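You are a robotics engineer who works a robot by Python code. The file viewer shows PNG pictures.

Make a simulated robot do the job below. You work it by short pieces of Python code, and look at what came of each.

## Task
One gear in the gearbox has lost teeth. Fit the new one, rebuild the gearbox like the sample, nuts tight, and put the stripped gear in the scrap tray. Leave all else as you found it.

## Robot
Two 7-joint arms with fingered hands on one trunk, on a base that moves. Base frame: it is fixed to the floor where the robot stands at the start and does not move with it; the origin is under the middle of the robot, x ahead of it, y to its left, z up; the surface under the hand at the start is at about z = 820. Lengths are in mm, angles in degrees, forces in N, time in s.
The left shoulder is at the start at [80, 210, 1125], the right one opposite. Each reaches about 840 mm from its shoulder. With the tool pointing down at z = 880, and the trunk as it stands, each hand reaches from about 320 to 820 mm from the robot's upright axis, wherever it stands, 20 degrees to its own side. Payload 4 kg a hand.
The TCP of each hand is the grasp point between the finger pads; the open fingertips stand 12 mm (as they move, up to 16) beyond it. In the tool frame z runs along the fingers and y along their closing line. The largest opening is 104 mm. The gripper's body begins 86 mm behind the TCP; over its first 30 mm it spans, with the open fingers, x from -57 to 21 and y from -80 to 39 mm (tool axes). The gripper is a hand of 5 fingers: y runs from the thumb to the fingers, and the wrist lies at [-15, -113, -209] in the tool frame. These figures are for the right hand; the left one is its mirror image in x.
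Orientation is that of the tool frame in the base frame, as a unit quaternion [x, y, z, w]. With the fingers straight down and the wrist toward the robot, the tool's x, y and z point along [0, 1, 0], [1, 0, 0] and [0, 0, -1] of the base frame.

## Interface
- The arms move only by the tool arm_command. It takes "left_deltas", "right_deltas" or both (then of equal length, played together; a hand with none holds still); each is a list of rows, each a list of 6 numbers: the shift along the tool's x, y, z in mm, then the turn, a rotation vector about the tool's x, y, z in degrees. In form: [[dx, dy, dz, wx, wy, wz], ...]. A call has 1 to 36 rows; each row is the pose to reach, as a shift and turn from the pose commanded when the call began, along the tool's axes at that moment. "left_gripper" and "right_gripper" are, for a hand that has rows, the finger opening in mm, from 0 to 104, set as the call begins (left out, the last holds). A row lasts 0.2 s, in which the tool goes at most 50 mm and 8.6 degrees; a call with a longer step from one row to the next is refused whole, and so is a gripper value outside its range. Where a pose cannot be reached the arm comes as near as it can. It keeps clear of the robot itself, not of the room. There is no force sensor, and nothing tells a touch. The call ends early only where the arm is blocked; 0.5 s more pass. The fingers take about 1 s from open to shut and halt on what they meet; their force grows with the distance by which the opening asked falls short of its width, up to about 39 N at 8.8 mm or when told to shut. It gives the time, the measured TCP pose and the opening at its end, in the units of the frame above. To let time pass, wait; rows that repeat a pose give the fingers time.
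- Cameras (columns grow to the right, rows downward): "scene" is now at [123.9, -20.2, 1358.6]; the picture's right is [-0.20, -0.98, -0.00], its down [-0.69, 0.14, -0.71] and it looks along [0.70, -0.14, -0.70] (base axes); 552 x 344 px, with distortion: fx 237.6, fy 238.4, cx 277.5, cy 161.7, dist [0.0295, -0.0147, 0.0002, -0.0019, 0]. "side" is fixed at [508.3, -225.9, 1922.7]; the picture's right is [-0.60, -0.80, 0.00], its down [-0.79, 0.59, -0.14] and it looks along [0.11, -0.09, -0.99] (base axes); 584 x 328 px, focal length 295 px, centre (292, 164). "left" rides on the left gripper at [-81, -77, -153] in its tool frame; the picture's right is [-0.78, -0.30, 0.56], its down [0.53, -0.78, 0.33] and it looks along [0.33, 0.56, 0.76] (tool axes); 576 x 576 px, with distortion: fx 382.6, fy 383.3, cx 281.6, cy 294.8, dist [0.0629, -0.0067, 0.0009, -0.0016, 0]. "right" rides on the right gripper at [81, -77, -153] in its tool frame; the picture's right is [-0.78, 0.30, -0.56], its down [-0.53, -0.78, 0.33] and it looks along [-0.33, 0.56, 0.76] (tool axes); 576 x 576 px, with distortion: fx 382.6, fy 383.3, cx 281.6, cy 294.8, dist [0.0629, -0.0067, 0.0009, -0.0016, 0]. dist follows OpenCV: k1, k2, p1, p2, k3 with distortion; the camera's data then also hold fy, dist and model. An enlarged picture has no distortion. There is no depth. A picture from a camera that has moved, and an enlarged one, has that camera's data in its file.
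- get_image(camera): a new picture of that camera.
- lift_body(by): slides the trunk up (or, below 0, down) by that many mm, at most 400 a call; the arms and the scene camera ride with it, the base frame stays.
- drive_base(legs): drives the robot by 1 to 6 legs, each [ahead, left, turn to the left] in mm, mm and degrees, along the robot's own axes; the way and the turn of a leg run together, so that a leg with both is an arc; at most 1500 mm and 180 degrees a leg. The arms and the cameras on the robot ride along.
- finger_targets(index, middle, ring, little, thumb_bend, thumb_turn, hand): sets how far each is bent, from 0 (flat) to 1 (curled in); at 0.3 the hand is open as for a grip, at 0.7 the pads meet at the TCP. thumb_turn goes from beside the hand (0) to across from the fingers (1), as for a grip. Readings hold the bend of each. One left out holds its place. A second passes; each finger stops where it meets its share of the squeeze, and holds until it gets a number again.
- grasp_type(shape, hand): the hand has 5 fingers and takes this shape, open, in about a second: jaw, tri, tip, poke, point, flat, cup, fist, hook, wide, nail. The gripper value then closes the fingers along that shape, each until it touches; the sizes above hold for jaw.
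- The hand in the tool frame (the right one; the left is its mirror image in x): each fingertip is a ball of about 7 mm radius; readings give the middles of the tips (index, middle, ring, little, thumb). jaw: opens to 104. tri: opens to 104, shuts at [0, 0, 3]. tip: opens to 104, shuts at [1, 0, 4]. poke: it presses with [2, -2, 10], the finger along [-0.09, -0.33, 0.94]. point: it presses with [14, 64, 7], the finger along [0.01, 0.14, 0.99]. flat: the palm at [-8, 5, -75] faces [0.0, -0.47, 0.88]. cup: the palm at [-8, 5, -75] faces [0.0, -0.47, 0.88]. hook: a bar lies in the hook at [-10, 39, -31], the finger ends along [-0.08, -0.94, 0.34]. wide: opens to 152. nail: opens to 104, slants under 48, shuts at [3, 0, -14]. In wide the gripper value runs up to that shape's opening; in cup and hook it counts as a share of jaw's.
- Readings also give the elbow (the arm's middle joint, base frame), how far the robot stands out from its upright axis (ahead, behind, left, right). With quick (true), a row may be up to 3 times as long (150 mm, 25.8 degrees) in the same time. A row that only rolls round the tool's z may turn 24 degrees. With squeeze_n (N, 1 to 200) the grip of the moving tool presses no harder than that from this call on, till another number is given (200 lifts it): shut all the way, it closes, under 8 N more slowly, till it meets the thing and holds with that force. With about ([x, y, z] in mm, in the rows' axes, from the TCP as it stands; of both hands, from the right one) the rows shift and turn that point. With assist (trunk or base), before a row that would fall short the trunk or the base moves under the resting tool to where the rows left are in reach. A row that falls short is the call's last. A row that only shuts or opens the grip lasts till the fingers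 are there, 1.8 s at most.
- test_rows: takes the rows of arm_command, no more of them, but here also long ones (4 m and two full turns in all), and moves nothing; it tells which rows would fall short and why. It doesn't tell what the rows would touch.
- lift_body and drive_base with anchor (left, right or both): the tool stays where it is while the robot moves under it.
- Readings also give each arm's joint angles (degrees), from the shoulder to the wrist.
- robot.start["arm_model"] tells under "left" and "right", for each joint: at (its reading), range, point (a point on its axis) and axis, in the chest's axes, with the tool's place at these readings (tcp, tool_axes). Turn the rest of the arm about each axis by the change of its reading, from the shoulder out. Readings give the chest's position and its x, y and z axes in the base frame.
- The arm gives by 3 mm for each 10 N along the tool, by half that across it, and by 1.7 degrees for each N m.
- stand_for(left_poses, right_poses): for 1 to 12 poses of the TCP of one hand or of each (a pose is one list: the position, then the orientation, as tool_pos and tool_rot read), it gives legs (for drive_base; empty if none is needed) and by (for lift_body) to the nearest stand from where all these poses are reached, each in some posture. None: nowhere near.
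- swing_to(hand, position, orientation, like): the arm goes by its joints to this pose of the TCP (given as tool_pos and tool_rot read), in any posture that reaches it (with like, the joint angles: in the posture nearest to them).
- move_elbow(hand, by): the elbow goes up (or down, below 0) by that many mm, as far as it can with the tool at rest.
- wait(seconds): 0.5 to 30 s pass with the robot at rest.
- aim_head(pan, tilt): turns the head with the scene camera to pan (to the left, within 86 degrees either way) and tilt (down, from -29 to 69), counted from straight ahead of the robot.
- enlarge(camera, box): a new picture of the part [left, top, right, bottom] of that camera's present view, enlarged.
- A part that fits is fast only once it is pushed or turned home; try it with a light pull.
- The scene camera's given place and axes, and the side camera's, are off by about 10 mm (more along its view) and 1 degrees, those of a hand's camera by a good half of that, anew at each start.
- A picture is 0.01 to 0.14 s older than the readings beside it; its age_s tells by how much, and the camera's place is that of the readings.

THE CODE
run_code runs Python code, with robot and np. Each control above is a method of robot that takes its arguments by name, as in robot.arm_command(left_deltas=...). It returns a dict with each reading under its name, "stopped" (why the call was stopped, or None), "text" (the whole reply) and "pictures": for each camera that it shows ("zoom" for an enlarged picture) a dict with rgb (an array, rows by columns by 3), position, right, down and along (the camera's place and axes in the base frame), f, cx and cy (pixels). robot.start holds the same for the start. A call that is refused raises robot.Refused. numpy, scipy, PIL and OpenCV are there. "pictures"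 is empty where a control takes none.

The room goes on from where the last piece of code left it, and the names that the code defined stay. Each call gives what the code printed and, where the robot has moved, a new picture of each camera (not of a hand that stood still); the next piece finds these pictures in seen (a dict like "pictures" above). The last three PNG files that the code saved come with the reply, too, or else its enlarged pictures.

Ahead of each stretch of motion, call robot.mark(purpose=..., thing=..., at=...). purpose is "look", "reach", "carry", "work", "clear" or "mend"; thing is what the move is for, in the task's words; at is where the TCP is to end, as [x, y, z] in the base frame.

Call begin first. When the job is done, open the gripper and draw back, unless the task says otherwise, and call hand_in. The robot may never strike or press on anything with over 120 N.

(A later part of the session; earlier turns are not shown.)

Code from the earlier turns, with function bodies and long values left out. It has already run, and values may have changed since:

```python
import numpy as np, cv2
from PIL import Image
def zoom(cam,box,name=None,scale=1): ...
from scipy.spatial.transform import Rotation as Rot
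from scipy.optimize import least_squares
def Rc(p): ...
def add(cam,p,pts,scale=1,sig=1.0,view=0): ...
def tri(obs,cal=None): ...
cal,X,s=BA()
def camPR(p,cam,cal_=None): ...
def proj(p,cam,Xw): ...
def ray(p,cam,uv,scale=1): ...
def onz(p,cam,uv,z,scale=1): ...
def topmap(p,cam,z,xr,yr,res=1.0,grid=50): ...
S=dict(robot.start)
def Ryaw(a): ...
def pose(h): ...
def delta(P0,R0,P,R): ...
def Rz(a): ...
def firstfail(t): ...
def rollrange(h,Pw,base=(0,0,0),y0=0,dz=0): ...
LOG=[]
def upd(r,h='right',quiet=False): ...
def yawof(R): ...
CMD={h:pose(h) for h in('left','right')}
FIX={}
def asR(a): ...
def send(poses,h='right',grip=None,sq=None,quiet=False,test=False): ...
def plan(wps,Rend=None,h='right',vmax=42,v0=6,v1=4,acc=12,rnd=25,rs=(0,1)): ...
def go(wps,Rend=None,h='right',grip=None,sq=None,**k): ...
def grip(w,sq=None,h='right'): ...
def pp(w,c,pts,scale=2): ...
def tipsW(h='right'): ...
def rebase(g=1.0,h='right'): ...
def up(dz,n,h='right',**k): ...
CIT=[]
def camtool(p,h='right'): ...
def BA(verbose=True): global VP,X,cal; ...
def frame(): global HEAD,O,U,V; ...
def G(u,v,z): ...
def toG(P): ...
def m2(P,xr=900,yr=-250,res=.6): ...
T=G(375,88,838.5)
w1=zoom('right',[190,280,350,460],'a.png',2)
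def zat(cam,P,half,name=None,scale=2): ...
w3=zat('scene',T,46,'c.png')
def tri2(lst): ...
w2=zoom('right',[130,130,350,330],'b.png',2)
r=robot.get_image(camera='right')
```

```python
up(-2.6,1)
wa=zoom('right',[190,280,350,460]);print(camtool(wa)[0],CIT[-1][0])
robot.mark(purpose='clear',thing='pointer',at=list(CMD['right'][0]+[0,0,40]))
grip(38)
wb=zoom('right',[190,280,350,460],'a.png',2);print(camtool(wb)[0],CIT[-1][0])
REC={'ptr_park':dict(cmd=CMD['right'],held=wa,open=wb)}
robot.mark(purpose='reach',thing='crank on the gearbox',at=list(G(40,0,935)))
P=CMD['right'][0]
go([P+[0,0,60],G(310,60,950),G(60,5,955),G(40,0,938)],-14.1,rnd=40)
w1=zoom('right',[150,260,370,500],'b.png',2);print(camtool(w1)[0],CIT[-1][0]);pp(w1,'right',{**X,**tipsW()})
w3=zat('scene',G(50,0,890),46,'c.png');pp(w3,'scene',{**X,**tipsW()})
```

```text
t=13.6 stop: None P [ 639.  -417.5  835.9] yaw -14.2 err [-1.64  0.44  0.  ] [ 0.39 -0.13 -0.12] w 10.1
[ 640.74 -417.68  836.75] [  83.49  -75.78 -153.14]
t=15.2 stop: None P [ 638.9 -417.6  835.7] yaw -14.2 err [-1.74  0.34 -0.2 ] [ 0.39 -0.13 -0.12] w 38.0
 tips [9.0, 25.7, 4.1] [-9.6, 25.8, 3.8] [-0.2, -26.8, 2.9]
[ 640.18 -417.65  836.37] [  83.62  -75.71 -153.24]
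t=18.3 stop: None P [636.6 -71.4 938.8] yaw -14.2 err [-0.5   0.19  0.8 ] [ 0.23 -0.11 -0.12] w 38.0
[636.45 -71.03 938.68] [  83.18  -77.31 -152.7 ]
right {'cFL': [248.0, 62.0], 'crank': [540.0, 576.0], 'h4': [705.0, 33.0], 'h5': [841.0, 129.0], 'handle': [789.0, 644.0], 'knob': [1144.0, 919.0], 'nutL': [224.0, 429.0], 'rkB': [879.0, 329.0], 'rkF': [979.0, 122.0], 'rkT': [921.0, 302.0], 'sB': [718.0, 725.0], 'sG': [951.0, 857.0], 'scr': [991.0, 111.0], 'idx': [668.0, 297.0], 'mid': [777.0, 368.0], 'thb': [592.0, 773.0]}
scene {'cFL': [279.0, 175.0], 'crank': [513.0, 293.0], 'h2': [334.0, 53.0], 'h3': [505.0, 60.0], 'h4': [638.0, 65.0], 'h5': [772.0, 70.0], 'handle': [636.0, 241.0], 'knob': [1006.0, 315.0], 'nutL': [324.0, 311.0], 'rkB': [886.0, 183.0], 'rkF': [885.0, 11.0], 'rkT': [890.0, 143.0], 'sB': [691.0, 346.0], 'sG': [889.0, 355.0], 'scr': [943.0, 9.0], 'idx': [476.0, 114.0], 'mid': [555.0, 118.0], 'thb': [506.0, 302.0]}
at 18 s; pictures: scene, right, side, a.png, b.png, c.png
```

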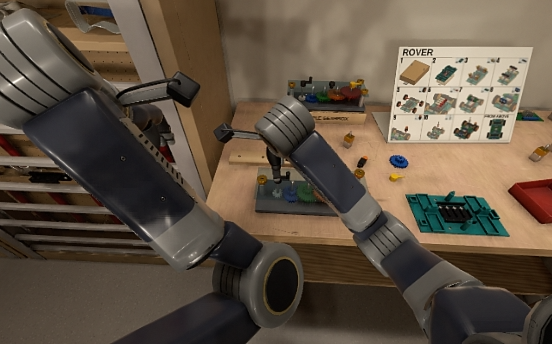

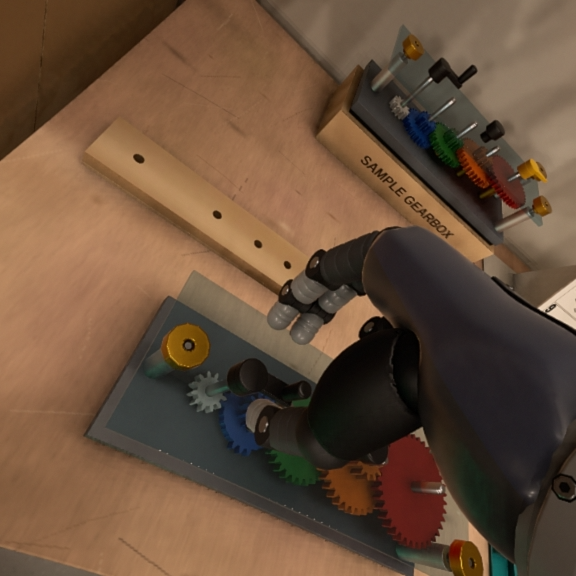

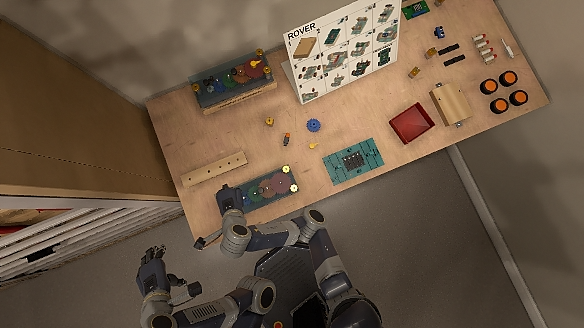

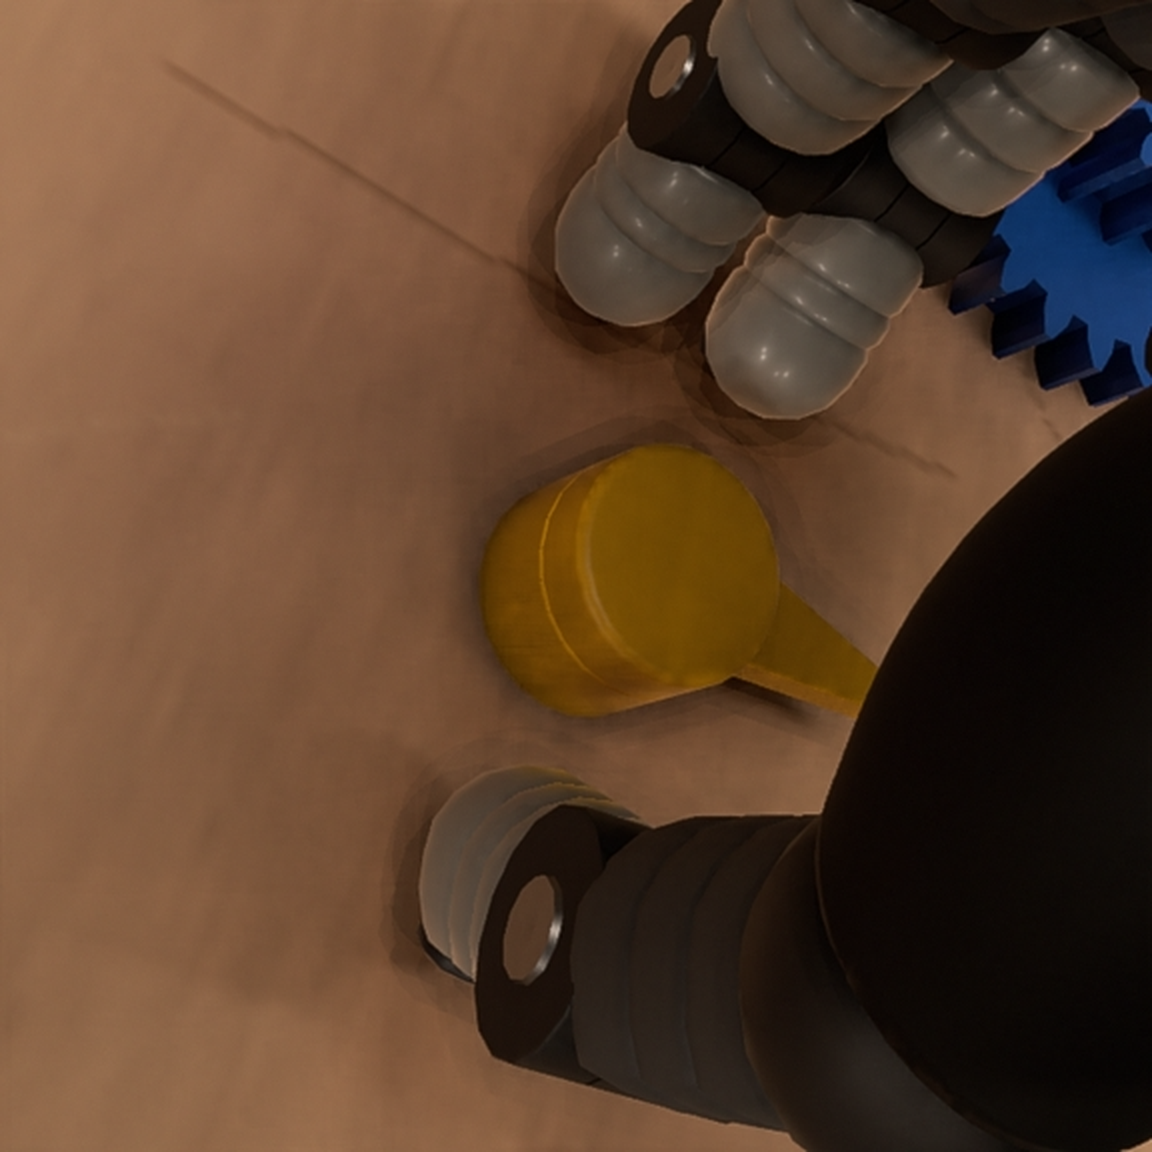

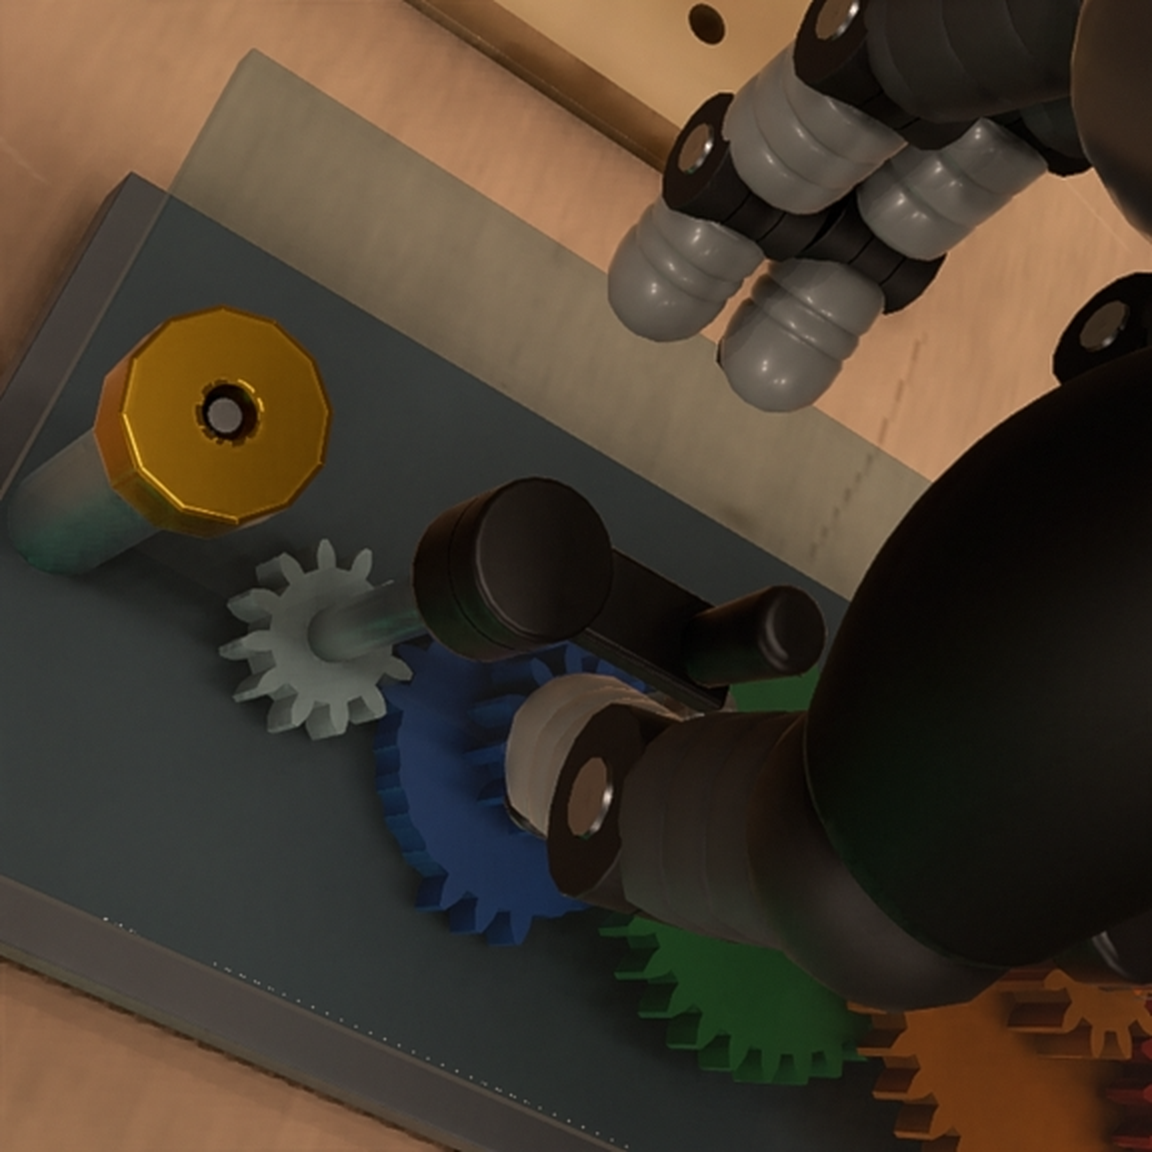

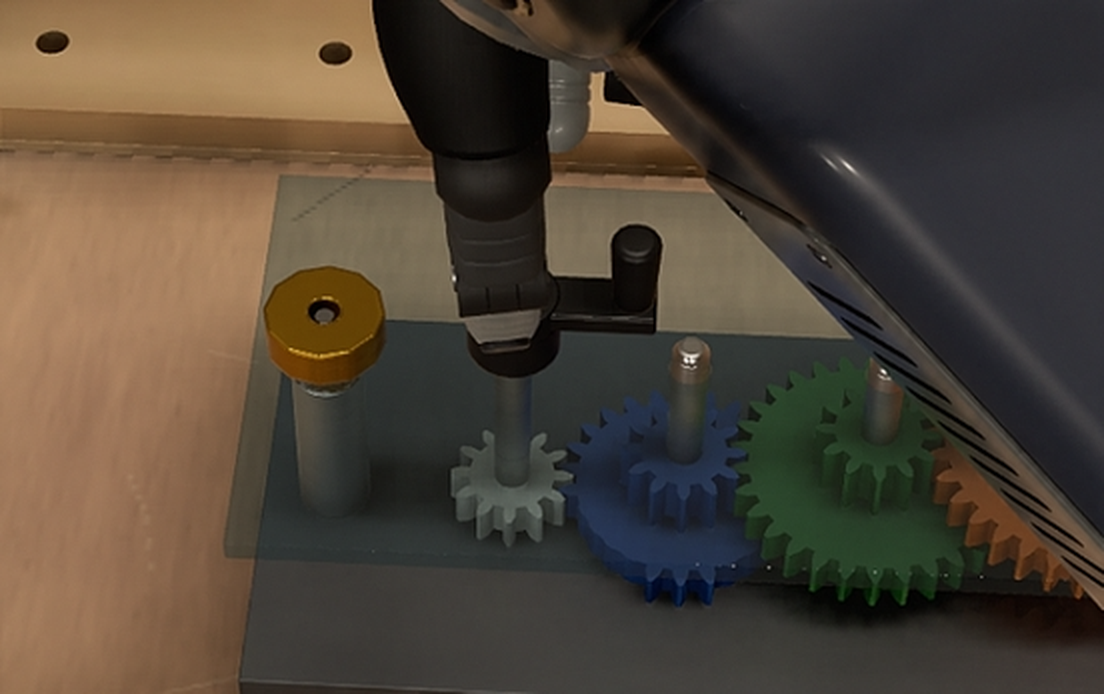

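```python
add('right',w1,dict(nutL=(229,413),crank=(545,560),handle=(793,630),cFL=(252,48),h4=(707,23)),2,view=5)
add('scene',w3,dict(nutL=(324,311),handle=(637,241),sB=(691,346),cFL=(279,176),h2=(335,53),h1=(52,42)),2,view=5)
tw=tipsW()
BA(False);frame();print(cal,VP[('right',5)],X['crank'],X['nutL'],HEAD)
T=G(40,0,906)
robot.mark(purpose='reach',thing='crank on the gearbox',at=list(T))
go([T],0,vmax=12,rs=(0,.6))
w1=zoom('right',[150,260,370,500],'b.png',2);print(camtool(w1)[0],CIT[-1][0]);pp(w1,'right',{**X,**tipsW()})
w3=zat('scene',G(50,0,890),46,'c.png');pp(w3,'scene',{**X,**tipsW()})
```

```text
{'scene': array([ 2.64, -5.1 ,  8.73, -0.15, -0.36, -0.47]), 'side': array([ 1.33, -0.09, -1.86, -0.23,  0.01, -0.1 ]), 'left': array([-1.06, -5.78,  1.03,  0.45,  0.01, -0.19]), 'right': array([  1.39,  -2.38, -10.62,   0.03,   0.23,   0.51])} [-0.15  0.42 -0.1  -0.14 -0.02 -0.02] [637.92 -71.77 907.62] [647.88 -32.97 899.31] -14.300972034797773
t=19.6 stop: None P [637.8 -69.8 906. ] yaw 0.4 err [-0.2   1.93  0.  ] [ 0.08 -0.08  0.4 ] w 38.0
[636.79 -71.13 905.32] [  81.77  -78.01 -151.9 ]
right {'crank': [701.0, 514.0], 'h4': [937.0, 107.0], 'h5': [1060.0, 240.0], 'handle': [969.0, 646.0], 'nutL': [395.0, 272.0], 'rkB': [1063.0, 463.0], 'rkT': [1115.0, 439.0], 'sB': [854.0, 761.0], 'sG': [1087.0, 991.0], 'idx': [660.0, 279.0], 'mid': [770.0, 350.0], 'thb': [585.0, 756.0]}
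scene {'cFL': [280.0, 177.0], 'crank': [513.0, 294.0], 'h1': [53.0, 43.0], 'h2': [335.0, 54.0], 'h3': [505.0, 61.0], 'h4': [638.0, 67.0], 'h5': [772.0, 72.0], 'handle': [637.0, 243.0], 'knob': [1006.0, 317.0], 'nutL': [324.0, 312.0], 'rkB': [887.0, 184.0], 'rkF': [885.0, 12.0], 'rkT': [891.0, 145.0], 'sB': [691.0, 347.0], 'sG': [890.0, 357.0], 'scr': [943.0, 11.0], 'idx': [440.0, 232.0], 'mid': [514.0, 222.0], 'thb': [531.0, 408.0]}
at 20 s; pictures: scene, right, side, b.png, c.png
```

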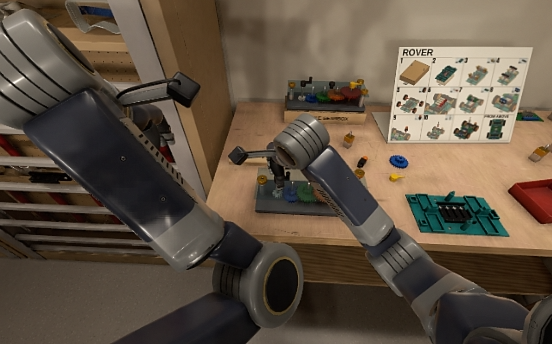

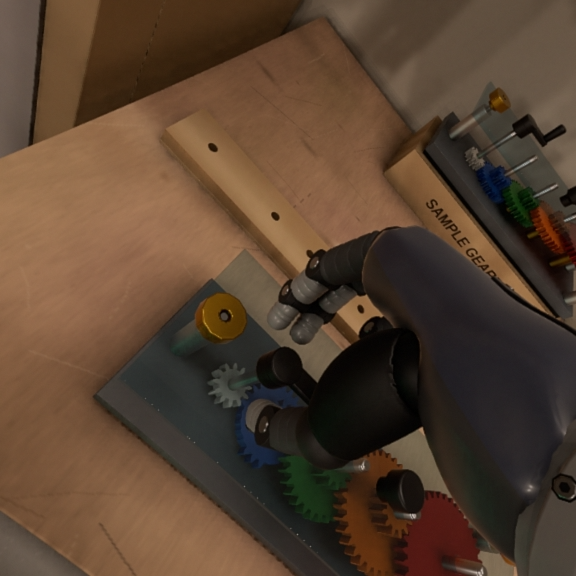

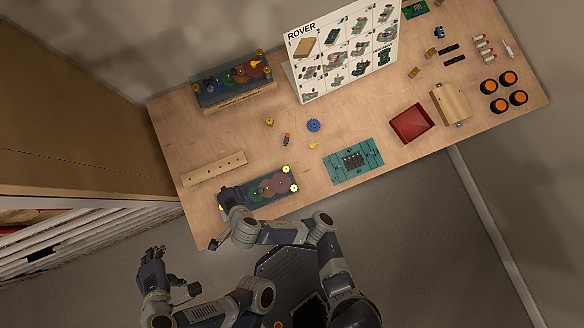

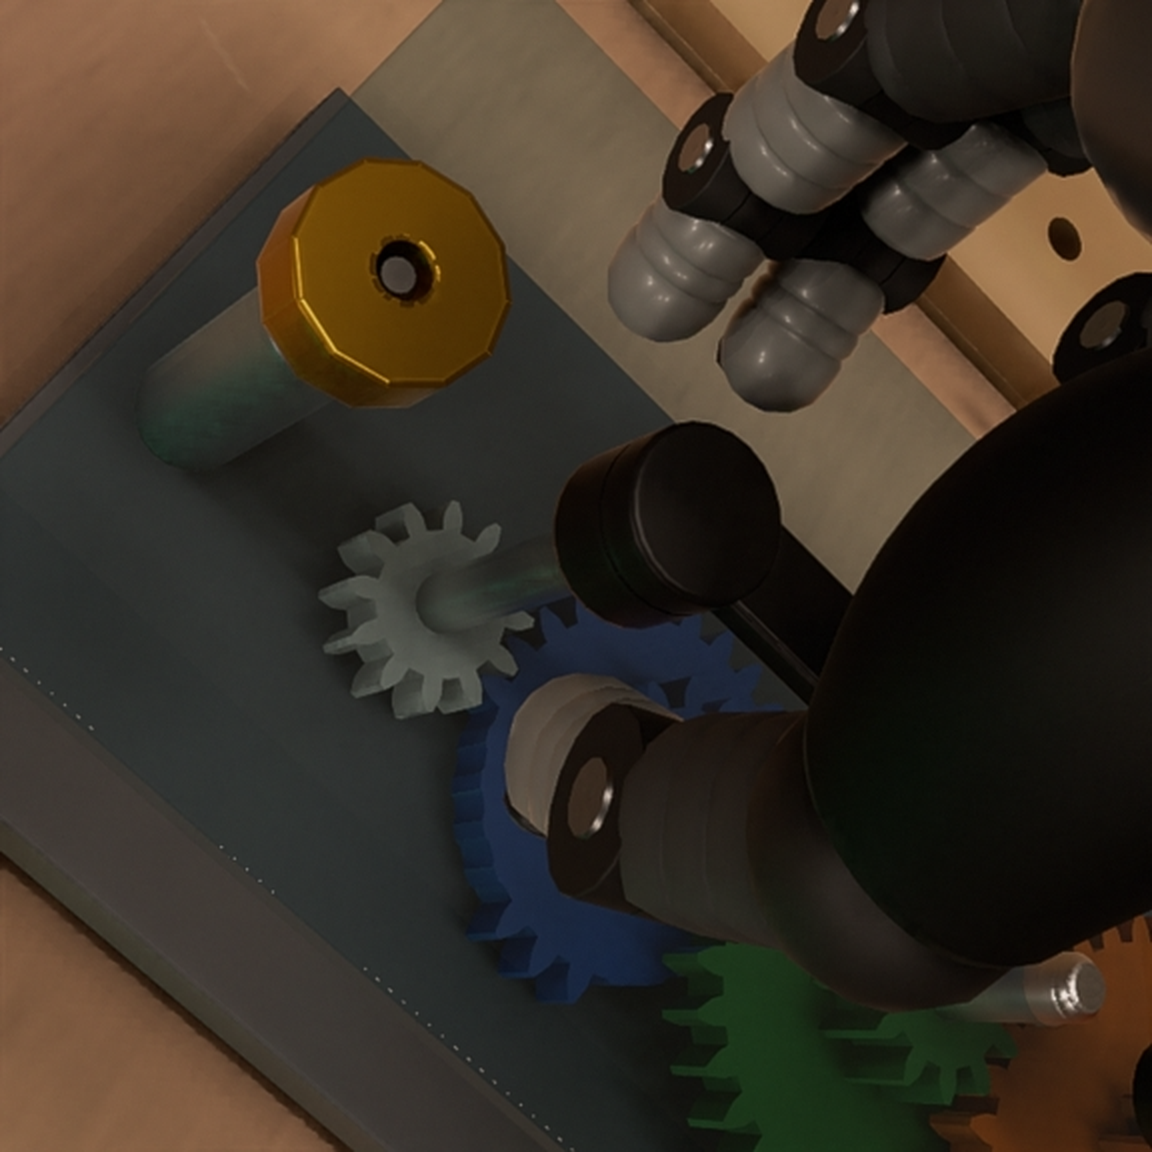

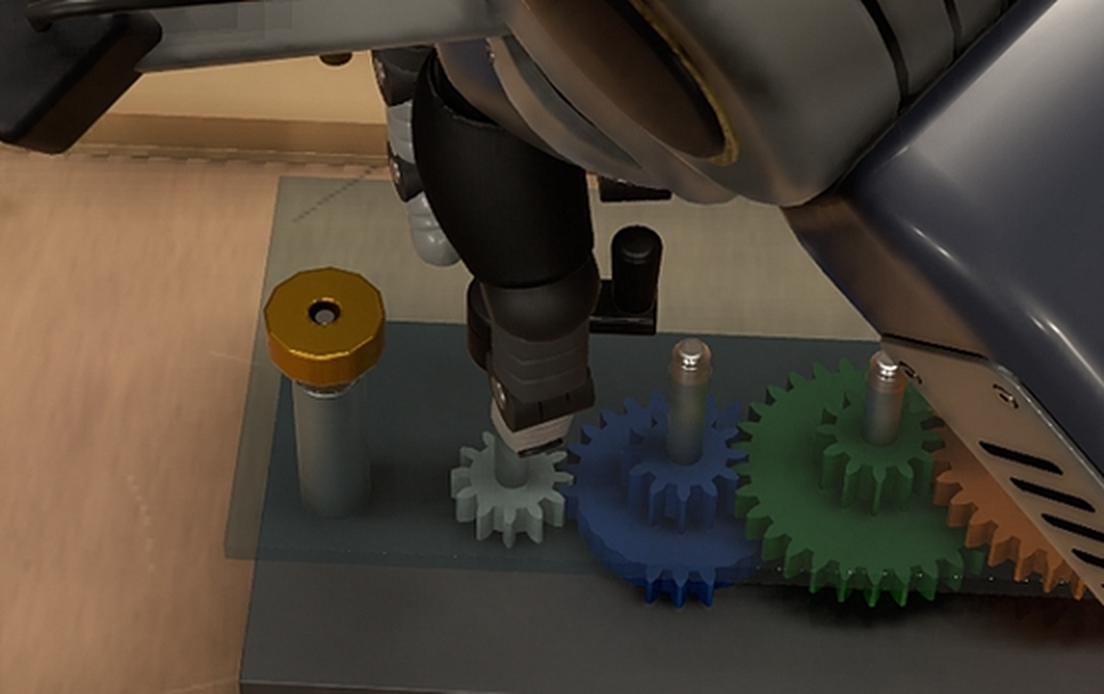

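```python
add('right',w1,dict(nutL=(404,270),crank=(708,513),h5=(1065,238),sG=(1090,989)),2,view=6)
add('scene',w3,dict(nutL=(324,312),handle=(637,243),sB=(691,348),sG=(889,358),cFL=(279,177)),2,view=6)
FIX['fi6']=tipsW()['idx'];add('scene',w3,dict(fi6=(437,236)),2,view=6,sig=3)
BA(False);frame();print(cal,VP[('right',6)])
def cit():
    t=np.mean([c[0] for c in CIT],0);Q=Rot.concatenate([c[1] for c in CIT]).mean().as_matrix()
    c=cal['right'];return t+Q@c[:3],Q@Rot.from_rotvec(np.radians(c[3:])).as_matrix()
def toolray(p,uv,scale=2):
    t,Q=cit();u=(uv[0]+.5)/scale-.5; v=(uv[1]+.5)/scale-.5
    return t,Q@np.array([(u-p['cx'])/p['f'],(v-p['cy'])/p['f'],1])
def intool(p,uv,zt,scale=2):
    t,d=toolray(p,uv,scale);return t+d*(zt-t[2])/d[2]
def projtool(p,Pt,scale=2):
    t,Q=cit();q=(np.atleast_2d(Pt)-t)@Q
    return (np.c_[q[:,0]/q[:,2]*p['f']+p['cx'],q[:,1]/q[:,2]*p['f']+p['cy']]+.5)*scale-.5
def pnp(p,pts,scale=2,prior=(1.5,.3)):
    """true tool pose from landmarks seen in the hand camera (weak prior: the readings)"""
    t,Q=cit();P0,R0=pose('right')
    W=np.array([X[k] if isinstance(k,str) else k for k in pts]);uv=np.array(list(pts.values()),float)
    def res(x):
        R=Rot.from_rotvec(np.radians(x[3:])).as_matrix()@R0
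        return np.r_[((projtool(p,(W-P0-x[:3])@R,scale)-uv)/2.5).ravel(),x[:3]/prior[0],x[3:]/prior[1]]
    s=least_squares(res,np.zeros(6));x=s.x
    print('pnp TCP',P0+x[:3],'rot',x[3:],'resid px',np.abs(s.fun[:-6]).max()*2.5,'vs CMD',P0+x[:3]-CMD['right'][0])
    return P0+x[:3],Rot.from_rotvec(np.radians(x[3:])).as_matrix()@R0
print(cit()[0]);print(projtool(w1,np.array(S['right_fingertips'])[[0,1,4]]))
Pt,Rt=pnp(w1,dict(nutL=(404,270),crank=(708,513),h5=(1065,238),sG=(1090,989)))
print(Rt.T@(X['crank']-Pt), intool(w1,(708,513),-1.6))
```

```text
{'scene': array([ 2.73, -5.14,  9.45, -0.13, -0.34, -0.43]), 'side': array([ 1.38, -0.25, -1.03, -0.24,  0.  , -0.06]), 'left': array([-0.84, -6.26,  1.27,  0.46,  0.01, -0.16]), 'right': array([  1.37,  -2.51, -10.35,   0.  ,   0.24,   0.53])} [-0.2  -0.   -0.11 -0.04 -0.07 -0.05]
[  86.74  -80.65 -161.96]
[[663.38 294.82]
 [773.03 365.35]
 [588.28 773.02]]
pnp TCP [636.4  -70.73 905.31] rot [-0.    0.15 -0.05] resid px 0.8073801233691142 vs CMD [-1.6   1.   -0.69]
[-1.35  1.71 -2.39] [-1.78  2.12 -1.6 ]
at 20 s; pictures: none, as the robot has not moved
```

```python
print(intool(wb,(679,538),-2))
def shift(d,h='right',**k):
    P,R=CMD[h];return send([(P+np.array(d,float),R)],h,**k)
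shift([1.3,-1.5,0])
w1=zoom('right',[150,260,370,500]);Image.fromarray(w1['rgb']).save('a.png')
robot.mark(purpose='work',thing='crank',at=list(G(40,0,914)))
grip(0,20)
REC['crank_grip']=dict(cmd=CMD['right'],open=w1,held=zoom('right',[150,260,370,500]))
up(8,3);print(S['right_fingertips'])
w1=zoom('right',[150,260,370,500],'b.png',2)
w3=zat('scene',G(50,0,880),46,'c.png')
```

```text
[-0.36  2.51 -2.  ]
t=20.0 stop: None P [638.6 -72.6 905.6] yaw 0.3 err [-0.7   0.63 -0.4 ] [ 0.08 -0.08  0.32] w 38.0
t=21.5 stop: None P [638.8 -71.7 904.7] yaw 0.3 err [-0.5   1.53 -1.3 ] [ 0.08 -0.08  0.32] w 12.5
 tips [9.7, 10.2, 3.5] [-8.5, 10.0, 4.3] [-0.8, -16.5, 3.5]
t=22.6 stop: None P [638.9 -73.5 913.8] yaw 0.3 err [-0.4  -0.27 -0.2 ] [ 0.08 -0.08  0.32] w 9.3
[[9.7, 10.2, 3.5], [-8.5, 10.0, 4.3], [-25.1, -6.0, -65.1], [-37.2, -6.0, -69.7], [0.8, -15.8, 2.2]]
at 23 s; pictures: scene, right, side, a.png, b.png, c.png
```

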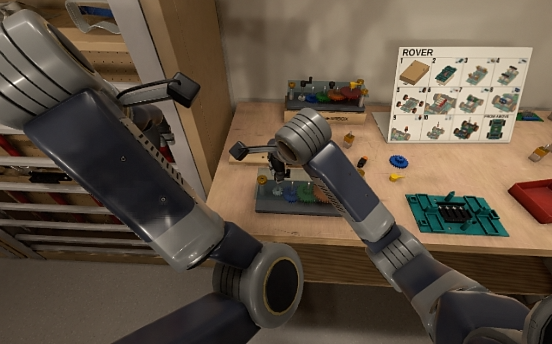

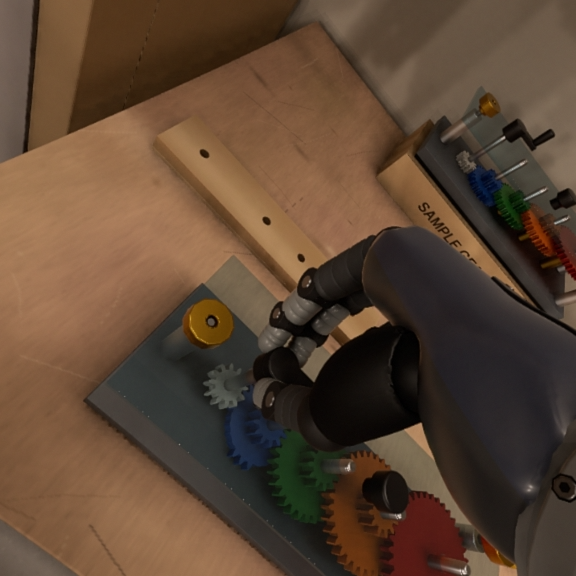

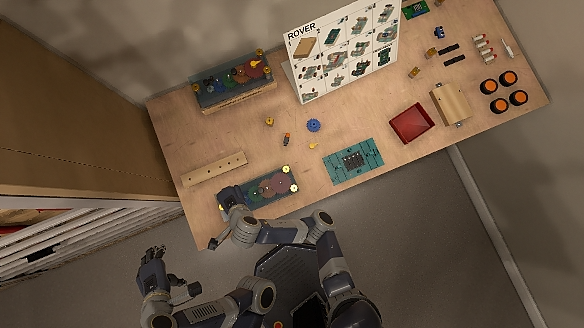

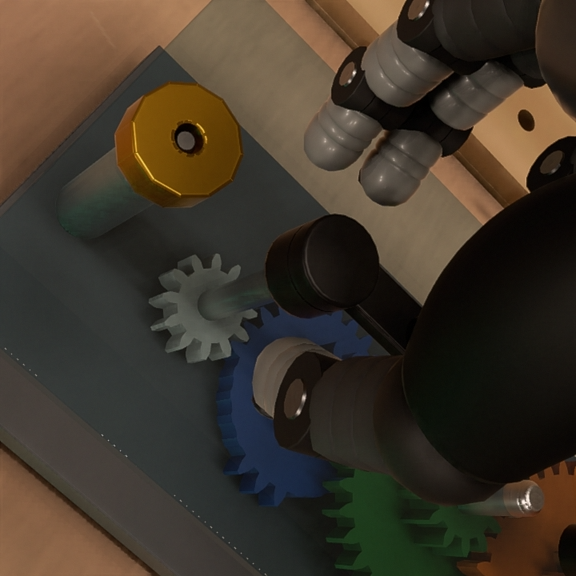

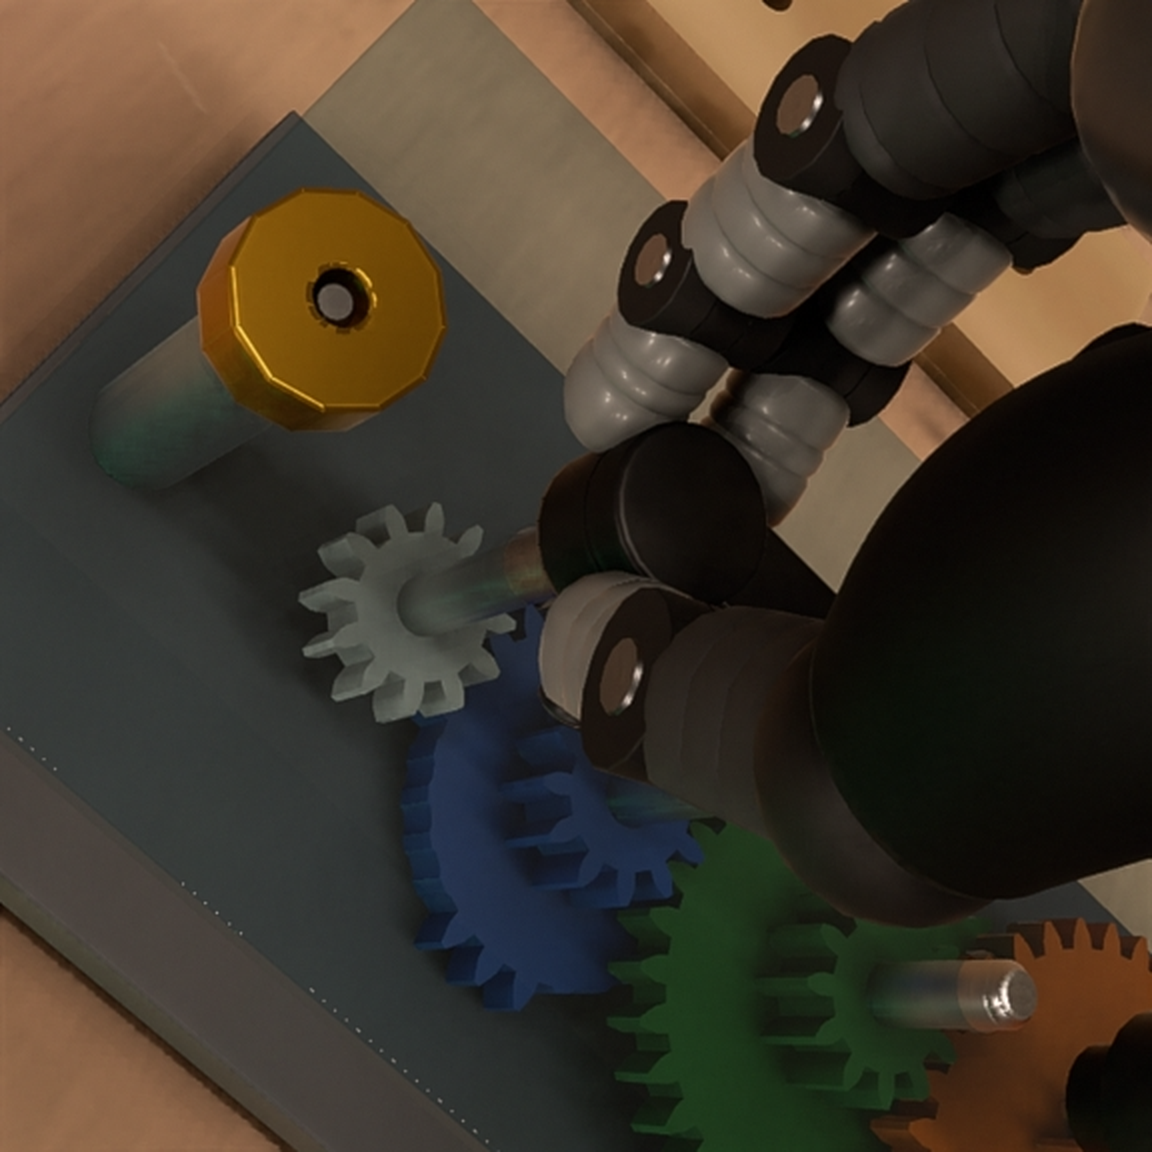

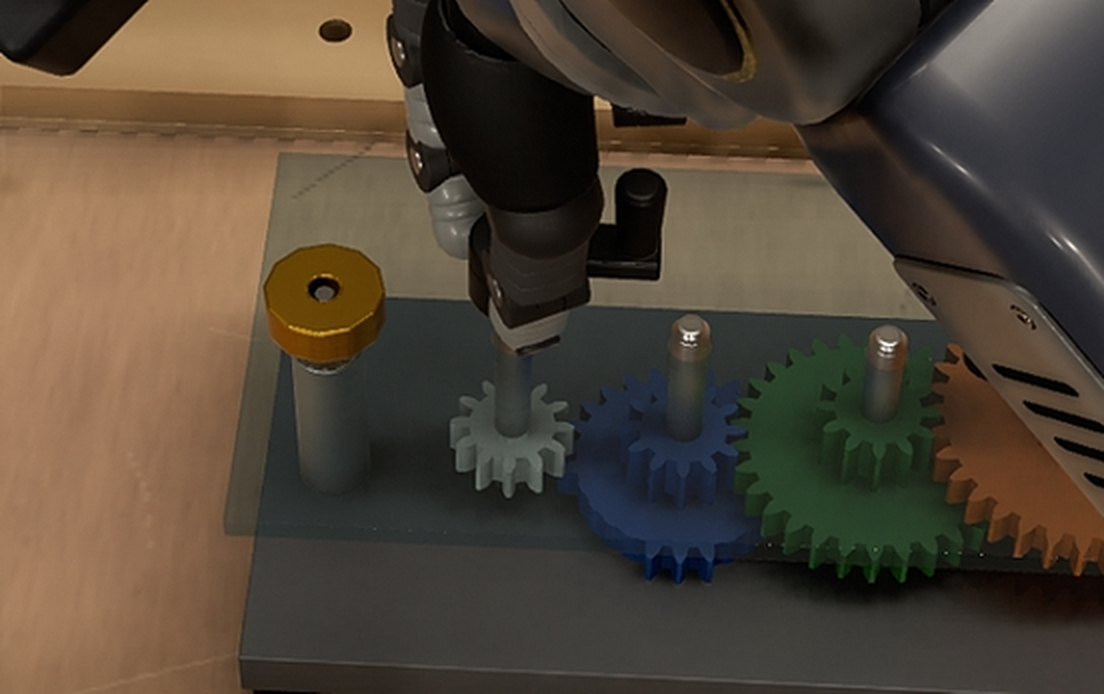

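```python
P,R=CMD['right']
robot.mark(purpose='work',thing='crank',at=list(P+[0,0,32]))
send([(P+[0,0,z],R) for z in (5,11,17,21,23.5,25.5,27.5,29.5,31.5)])
w1=zoom('right',[150,260,370,500],'b.png',2)
w3=zat('scene',G(50,0,880),46,'c.png')
```

```text
t=25.6 stop: None P [639.4 -74.  944.8] yaw 0.3 err [ 0.1  -0.77 -0.7 ] [ 0.08 -0.08  0.32] w 10.4
at 26 s; pictures: scene, right, side, b.png, c.png
```

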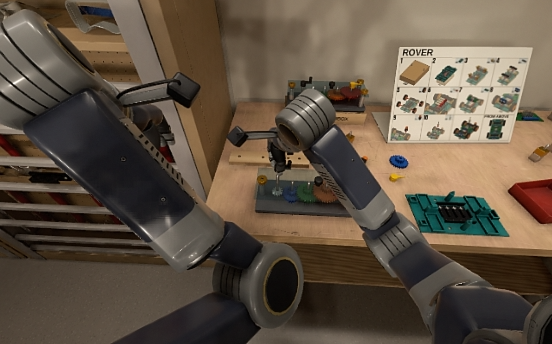

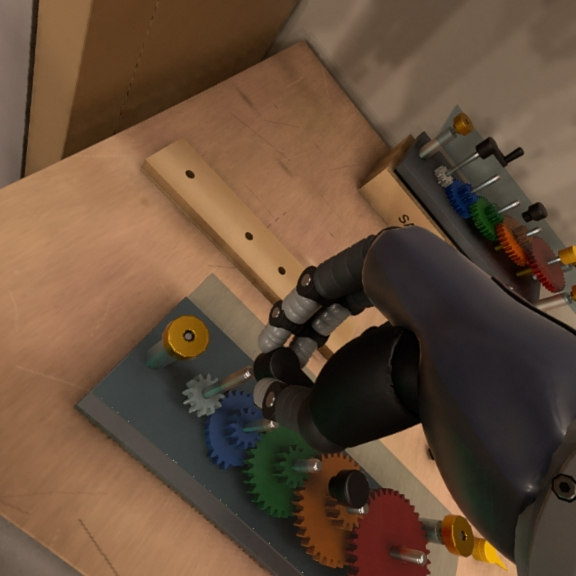

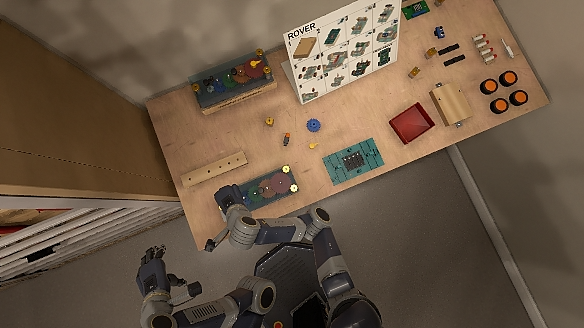

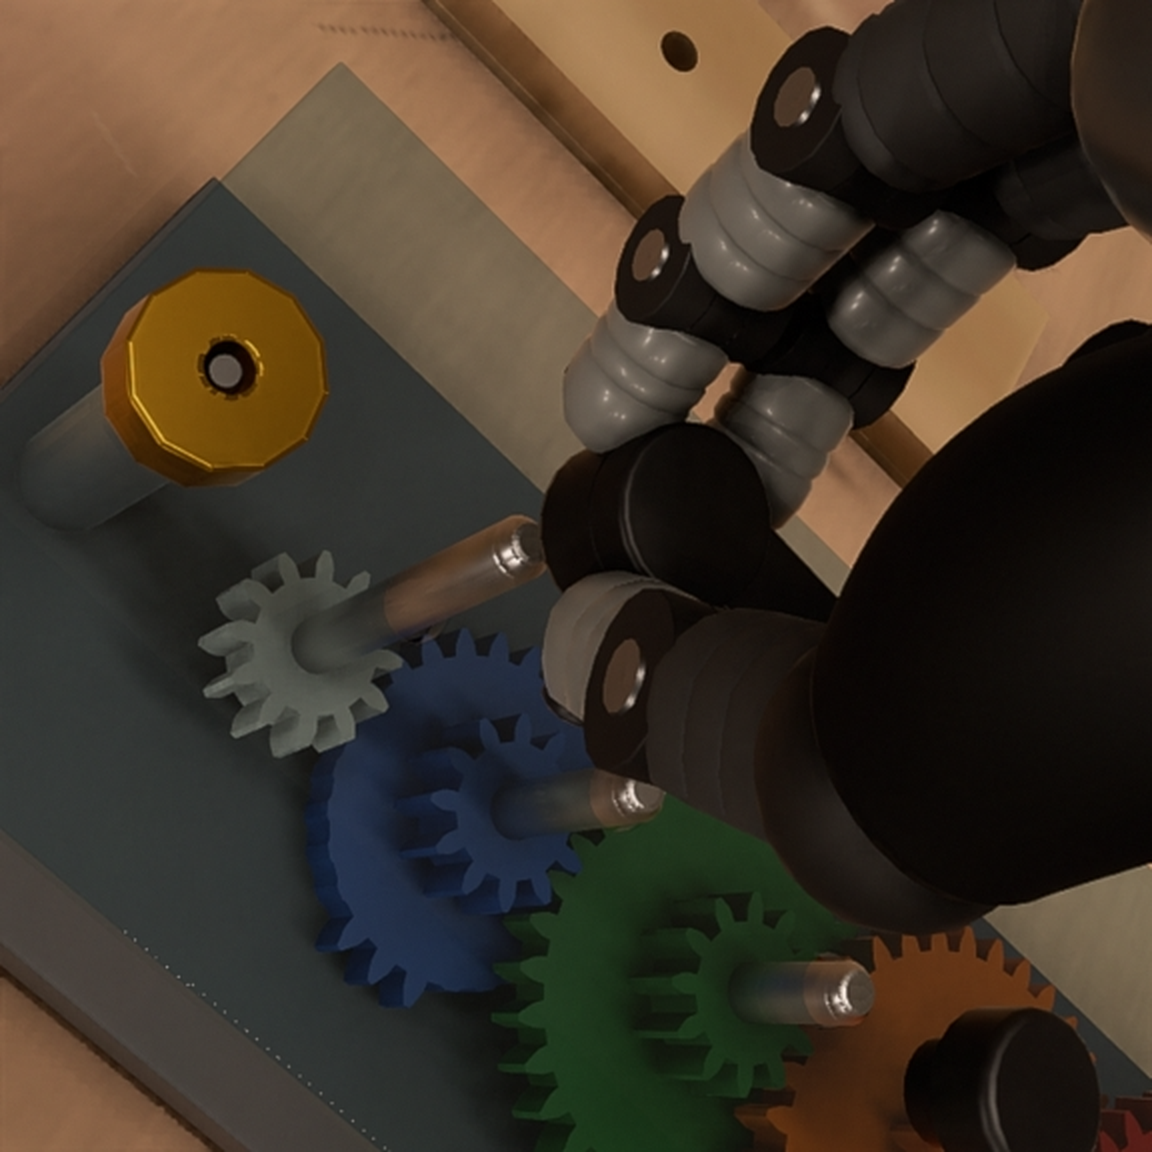

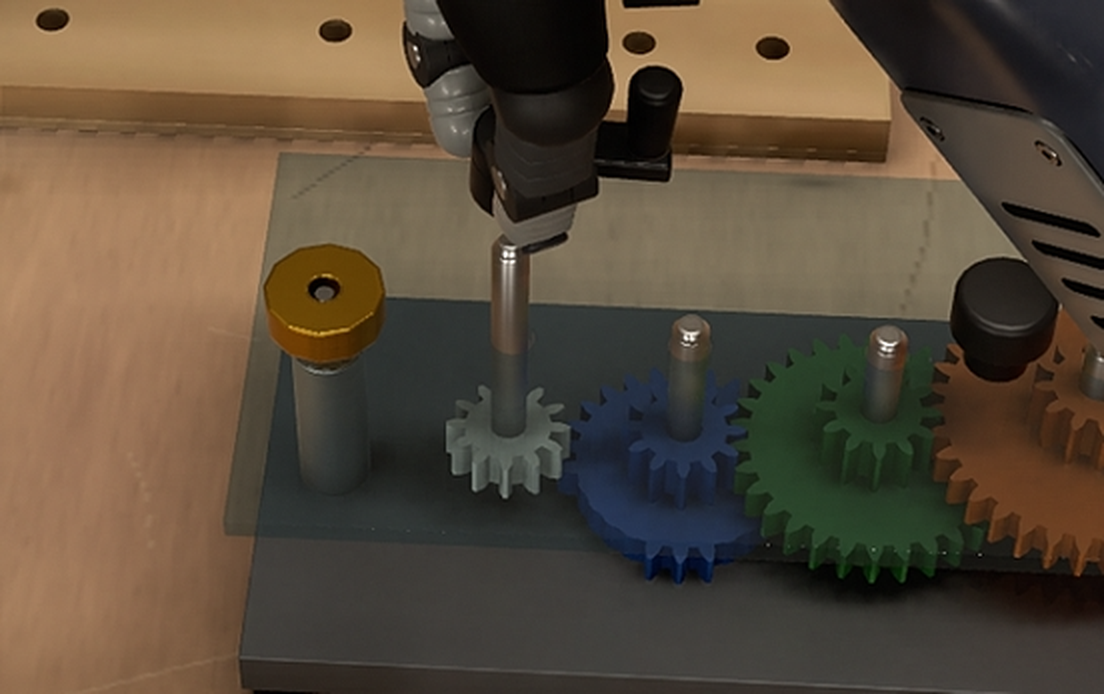

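```python
add('right',w1,dict(nutL=(230,368),sG=(855,994),sB=(646,792),cFL=(341,62),h3=(679,51)),2,view=7)
add('scene',w3,dict(nutL=(324,289),sB=(691,323),sG=(889,334),cFL=(279,154),knob=(1004,293),h4=(638,43),h5=(772,48)),2,view=7)
BA(False);frame()
def vray(p,cam,uv,view,scale=2):
    c=cal[cam]+VP.get((cam,view),np.zeros(6));R=Rc(p);P=np.array(p['position'],float)+R@c[:3];R=R@Rot.from_rotvec(np.radians(c[3:])).as_matrix()
    u=(uv[0]+.5)/scale-.5; v=(uv[1]+.5)/scale-.5
    d=R@np.array([(u-p['cx'])/p['f'],(v-p['cy'])/p['f'],1]);return P,d/np.linalg.norm(d)
def tri3(lst,view):
    A=np.zeros((3,3));b=np.zeros(3);rs=[]
    for p,c,uv in lst:
        P,d=vray(p,c,uv,view);M=np.eye(3)-np.outer(d,d);A+=M;b+=M@P;rs.append((P,M))
    x=np.linalg.solve(A,b);return toG(x),[round(float(np.linalg.norm(M@(x-P))),2) for P,M in rs]
print('top',tri3([(w1,'right',(530,545)),(w3,'scene',(510,243))],7))
print('pinion',tri3([(w1,'right',(318,641)),(w3,'scene',(509,422))],7))
print('blue pinion',tri3([(w1,'right',(518,808)),(w3,'scene',(685,424))],7))
w4=zat('scene',G(45,0,850),20,'a.png')
w5=zoom('right',[165,350,261,446],'b.png',2)
w6=zat('side',G(45,0,850),30,'c.png')
```

```text
top (array([ 39.38,   3.68, 912.49]), [0.24, 0.24])
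pinion (array([ 39.24,  -1.12, 858.43]), [0.09, 0.09])
blue pinion (array([ 78.13,   0.88, 857.98]), [0.04, 0.04])
at 26 s; pictures: a.png, b.png, c.png
```

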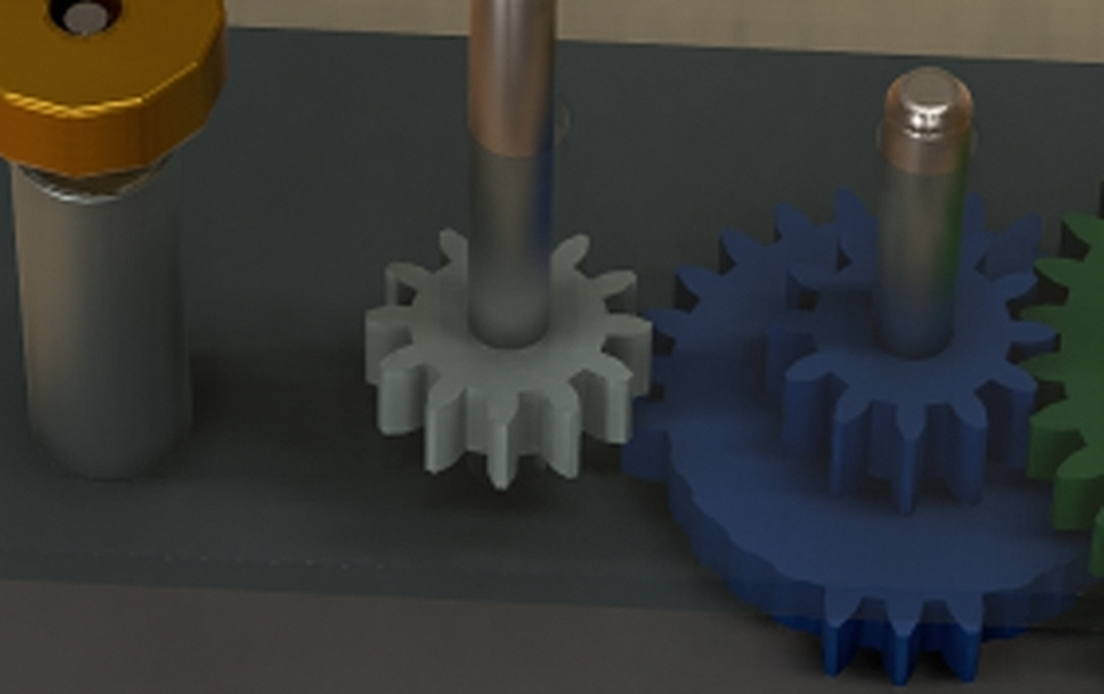

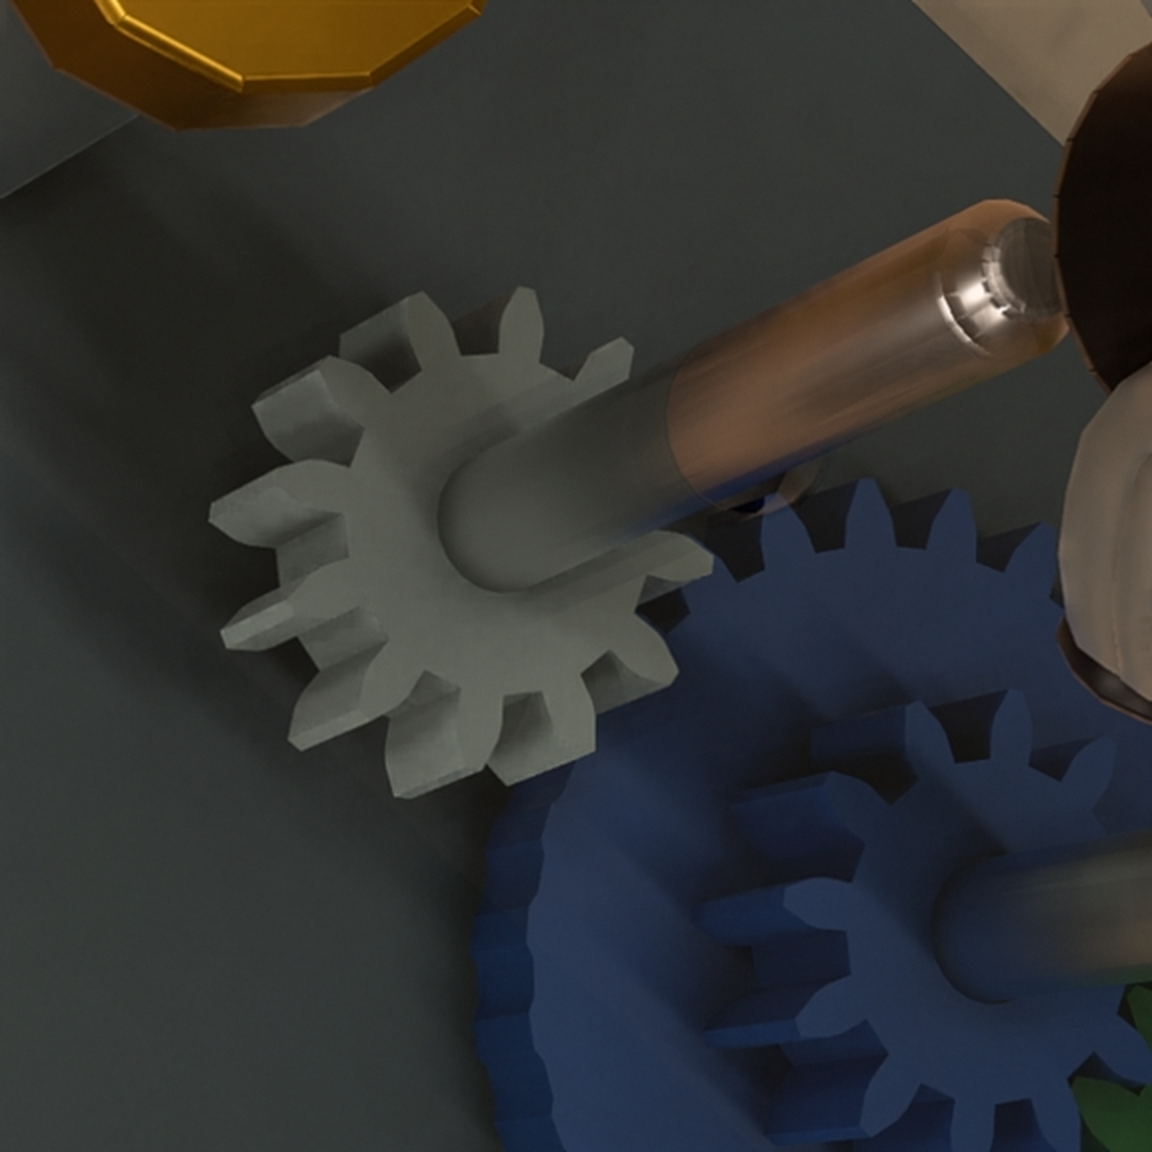

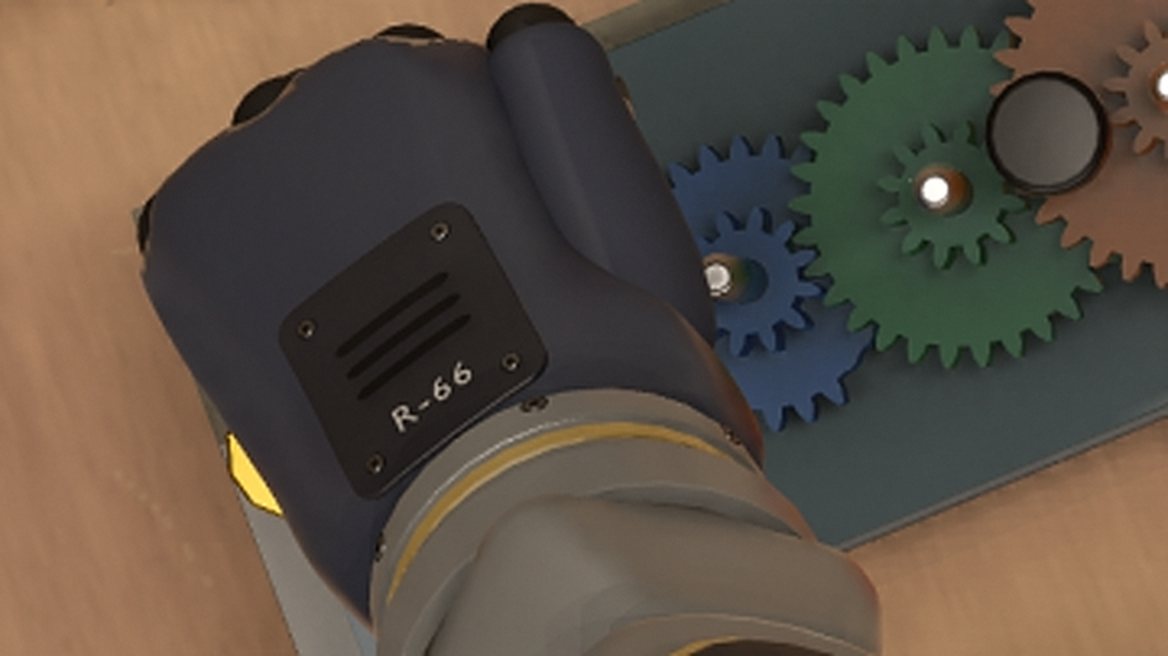

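```python
T=G(440,88,834.3)
robot.mark(purpose='carry',thing='crank',at=list(T))
go([G(120,20,955),G(380,75,945),G(440,88,880),T],v1=3,acc=10,rnd=50)
wa=zoom('right',[150,260,370,500],'a.png',2);print(camtool(wa)[0],CIT[-1][0])
w3=zat('scene',T,46,'c.png');pp(w3,'scene',tipsW())
```

```text
t=29.7 stop: None P [ 624.1 -481.7  833.5] yaw 0.3 err [-0.27 -0.3  -0.8 ] [ 0.08 -0.08  0.32] w 9.1
[ 625.58 -480.1   834.72] [  84.55  -75.31 -154.19]
scene {'idx': [493.0, 342.0], 'mid': [556.0, 330.0], 'thb': [590.0, 409.0]}
at 30 s; pictures: scene, right, side, a.png, c.png
```

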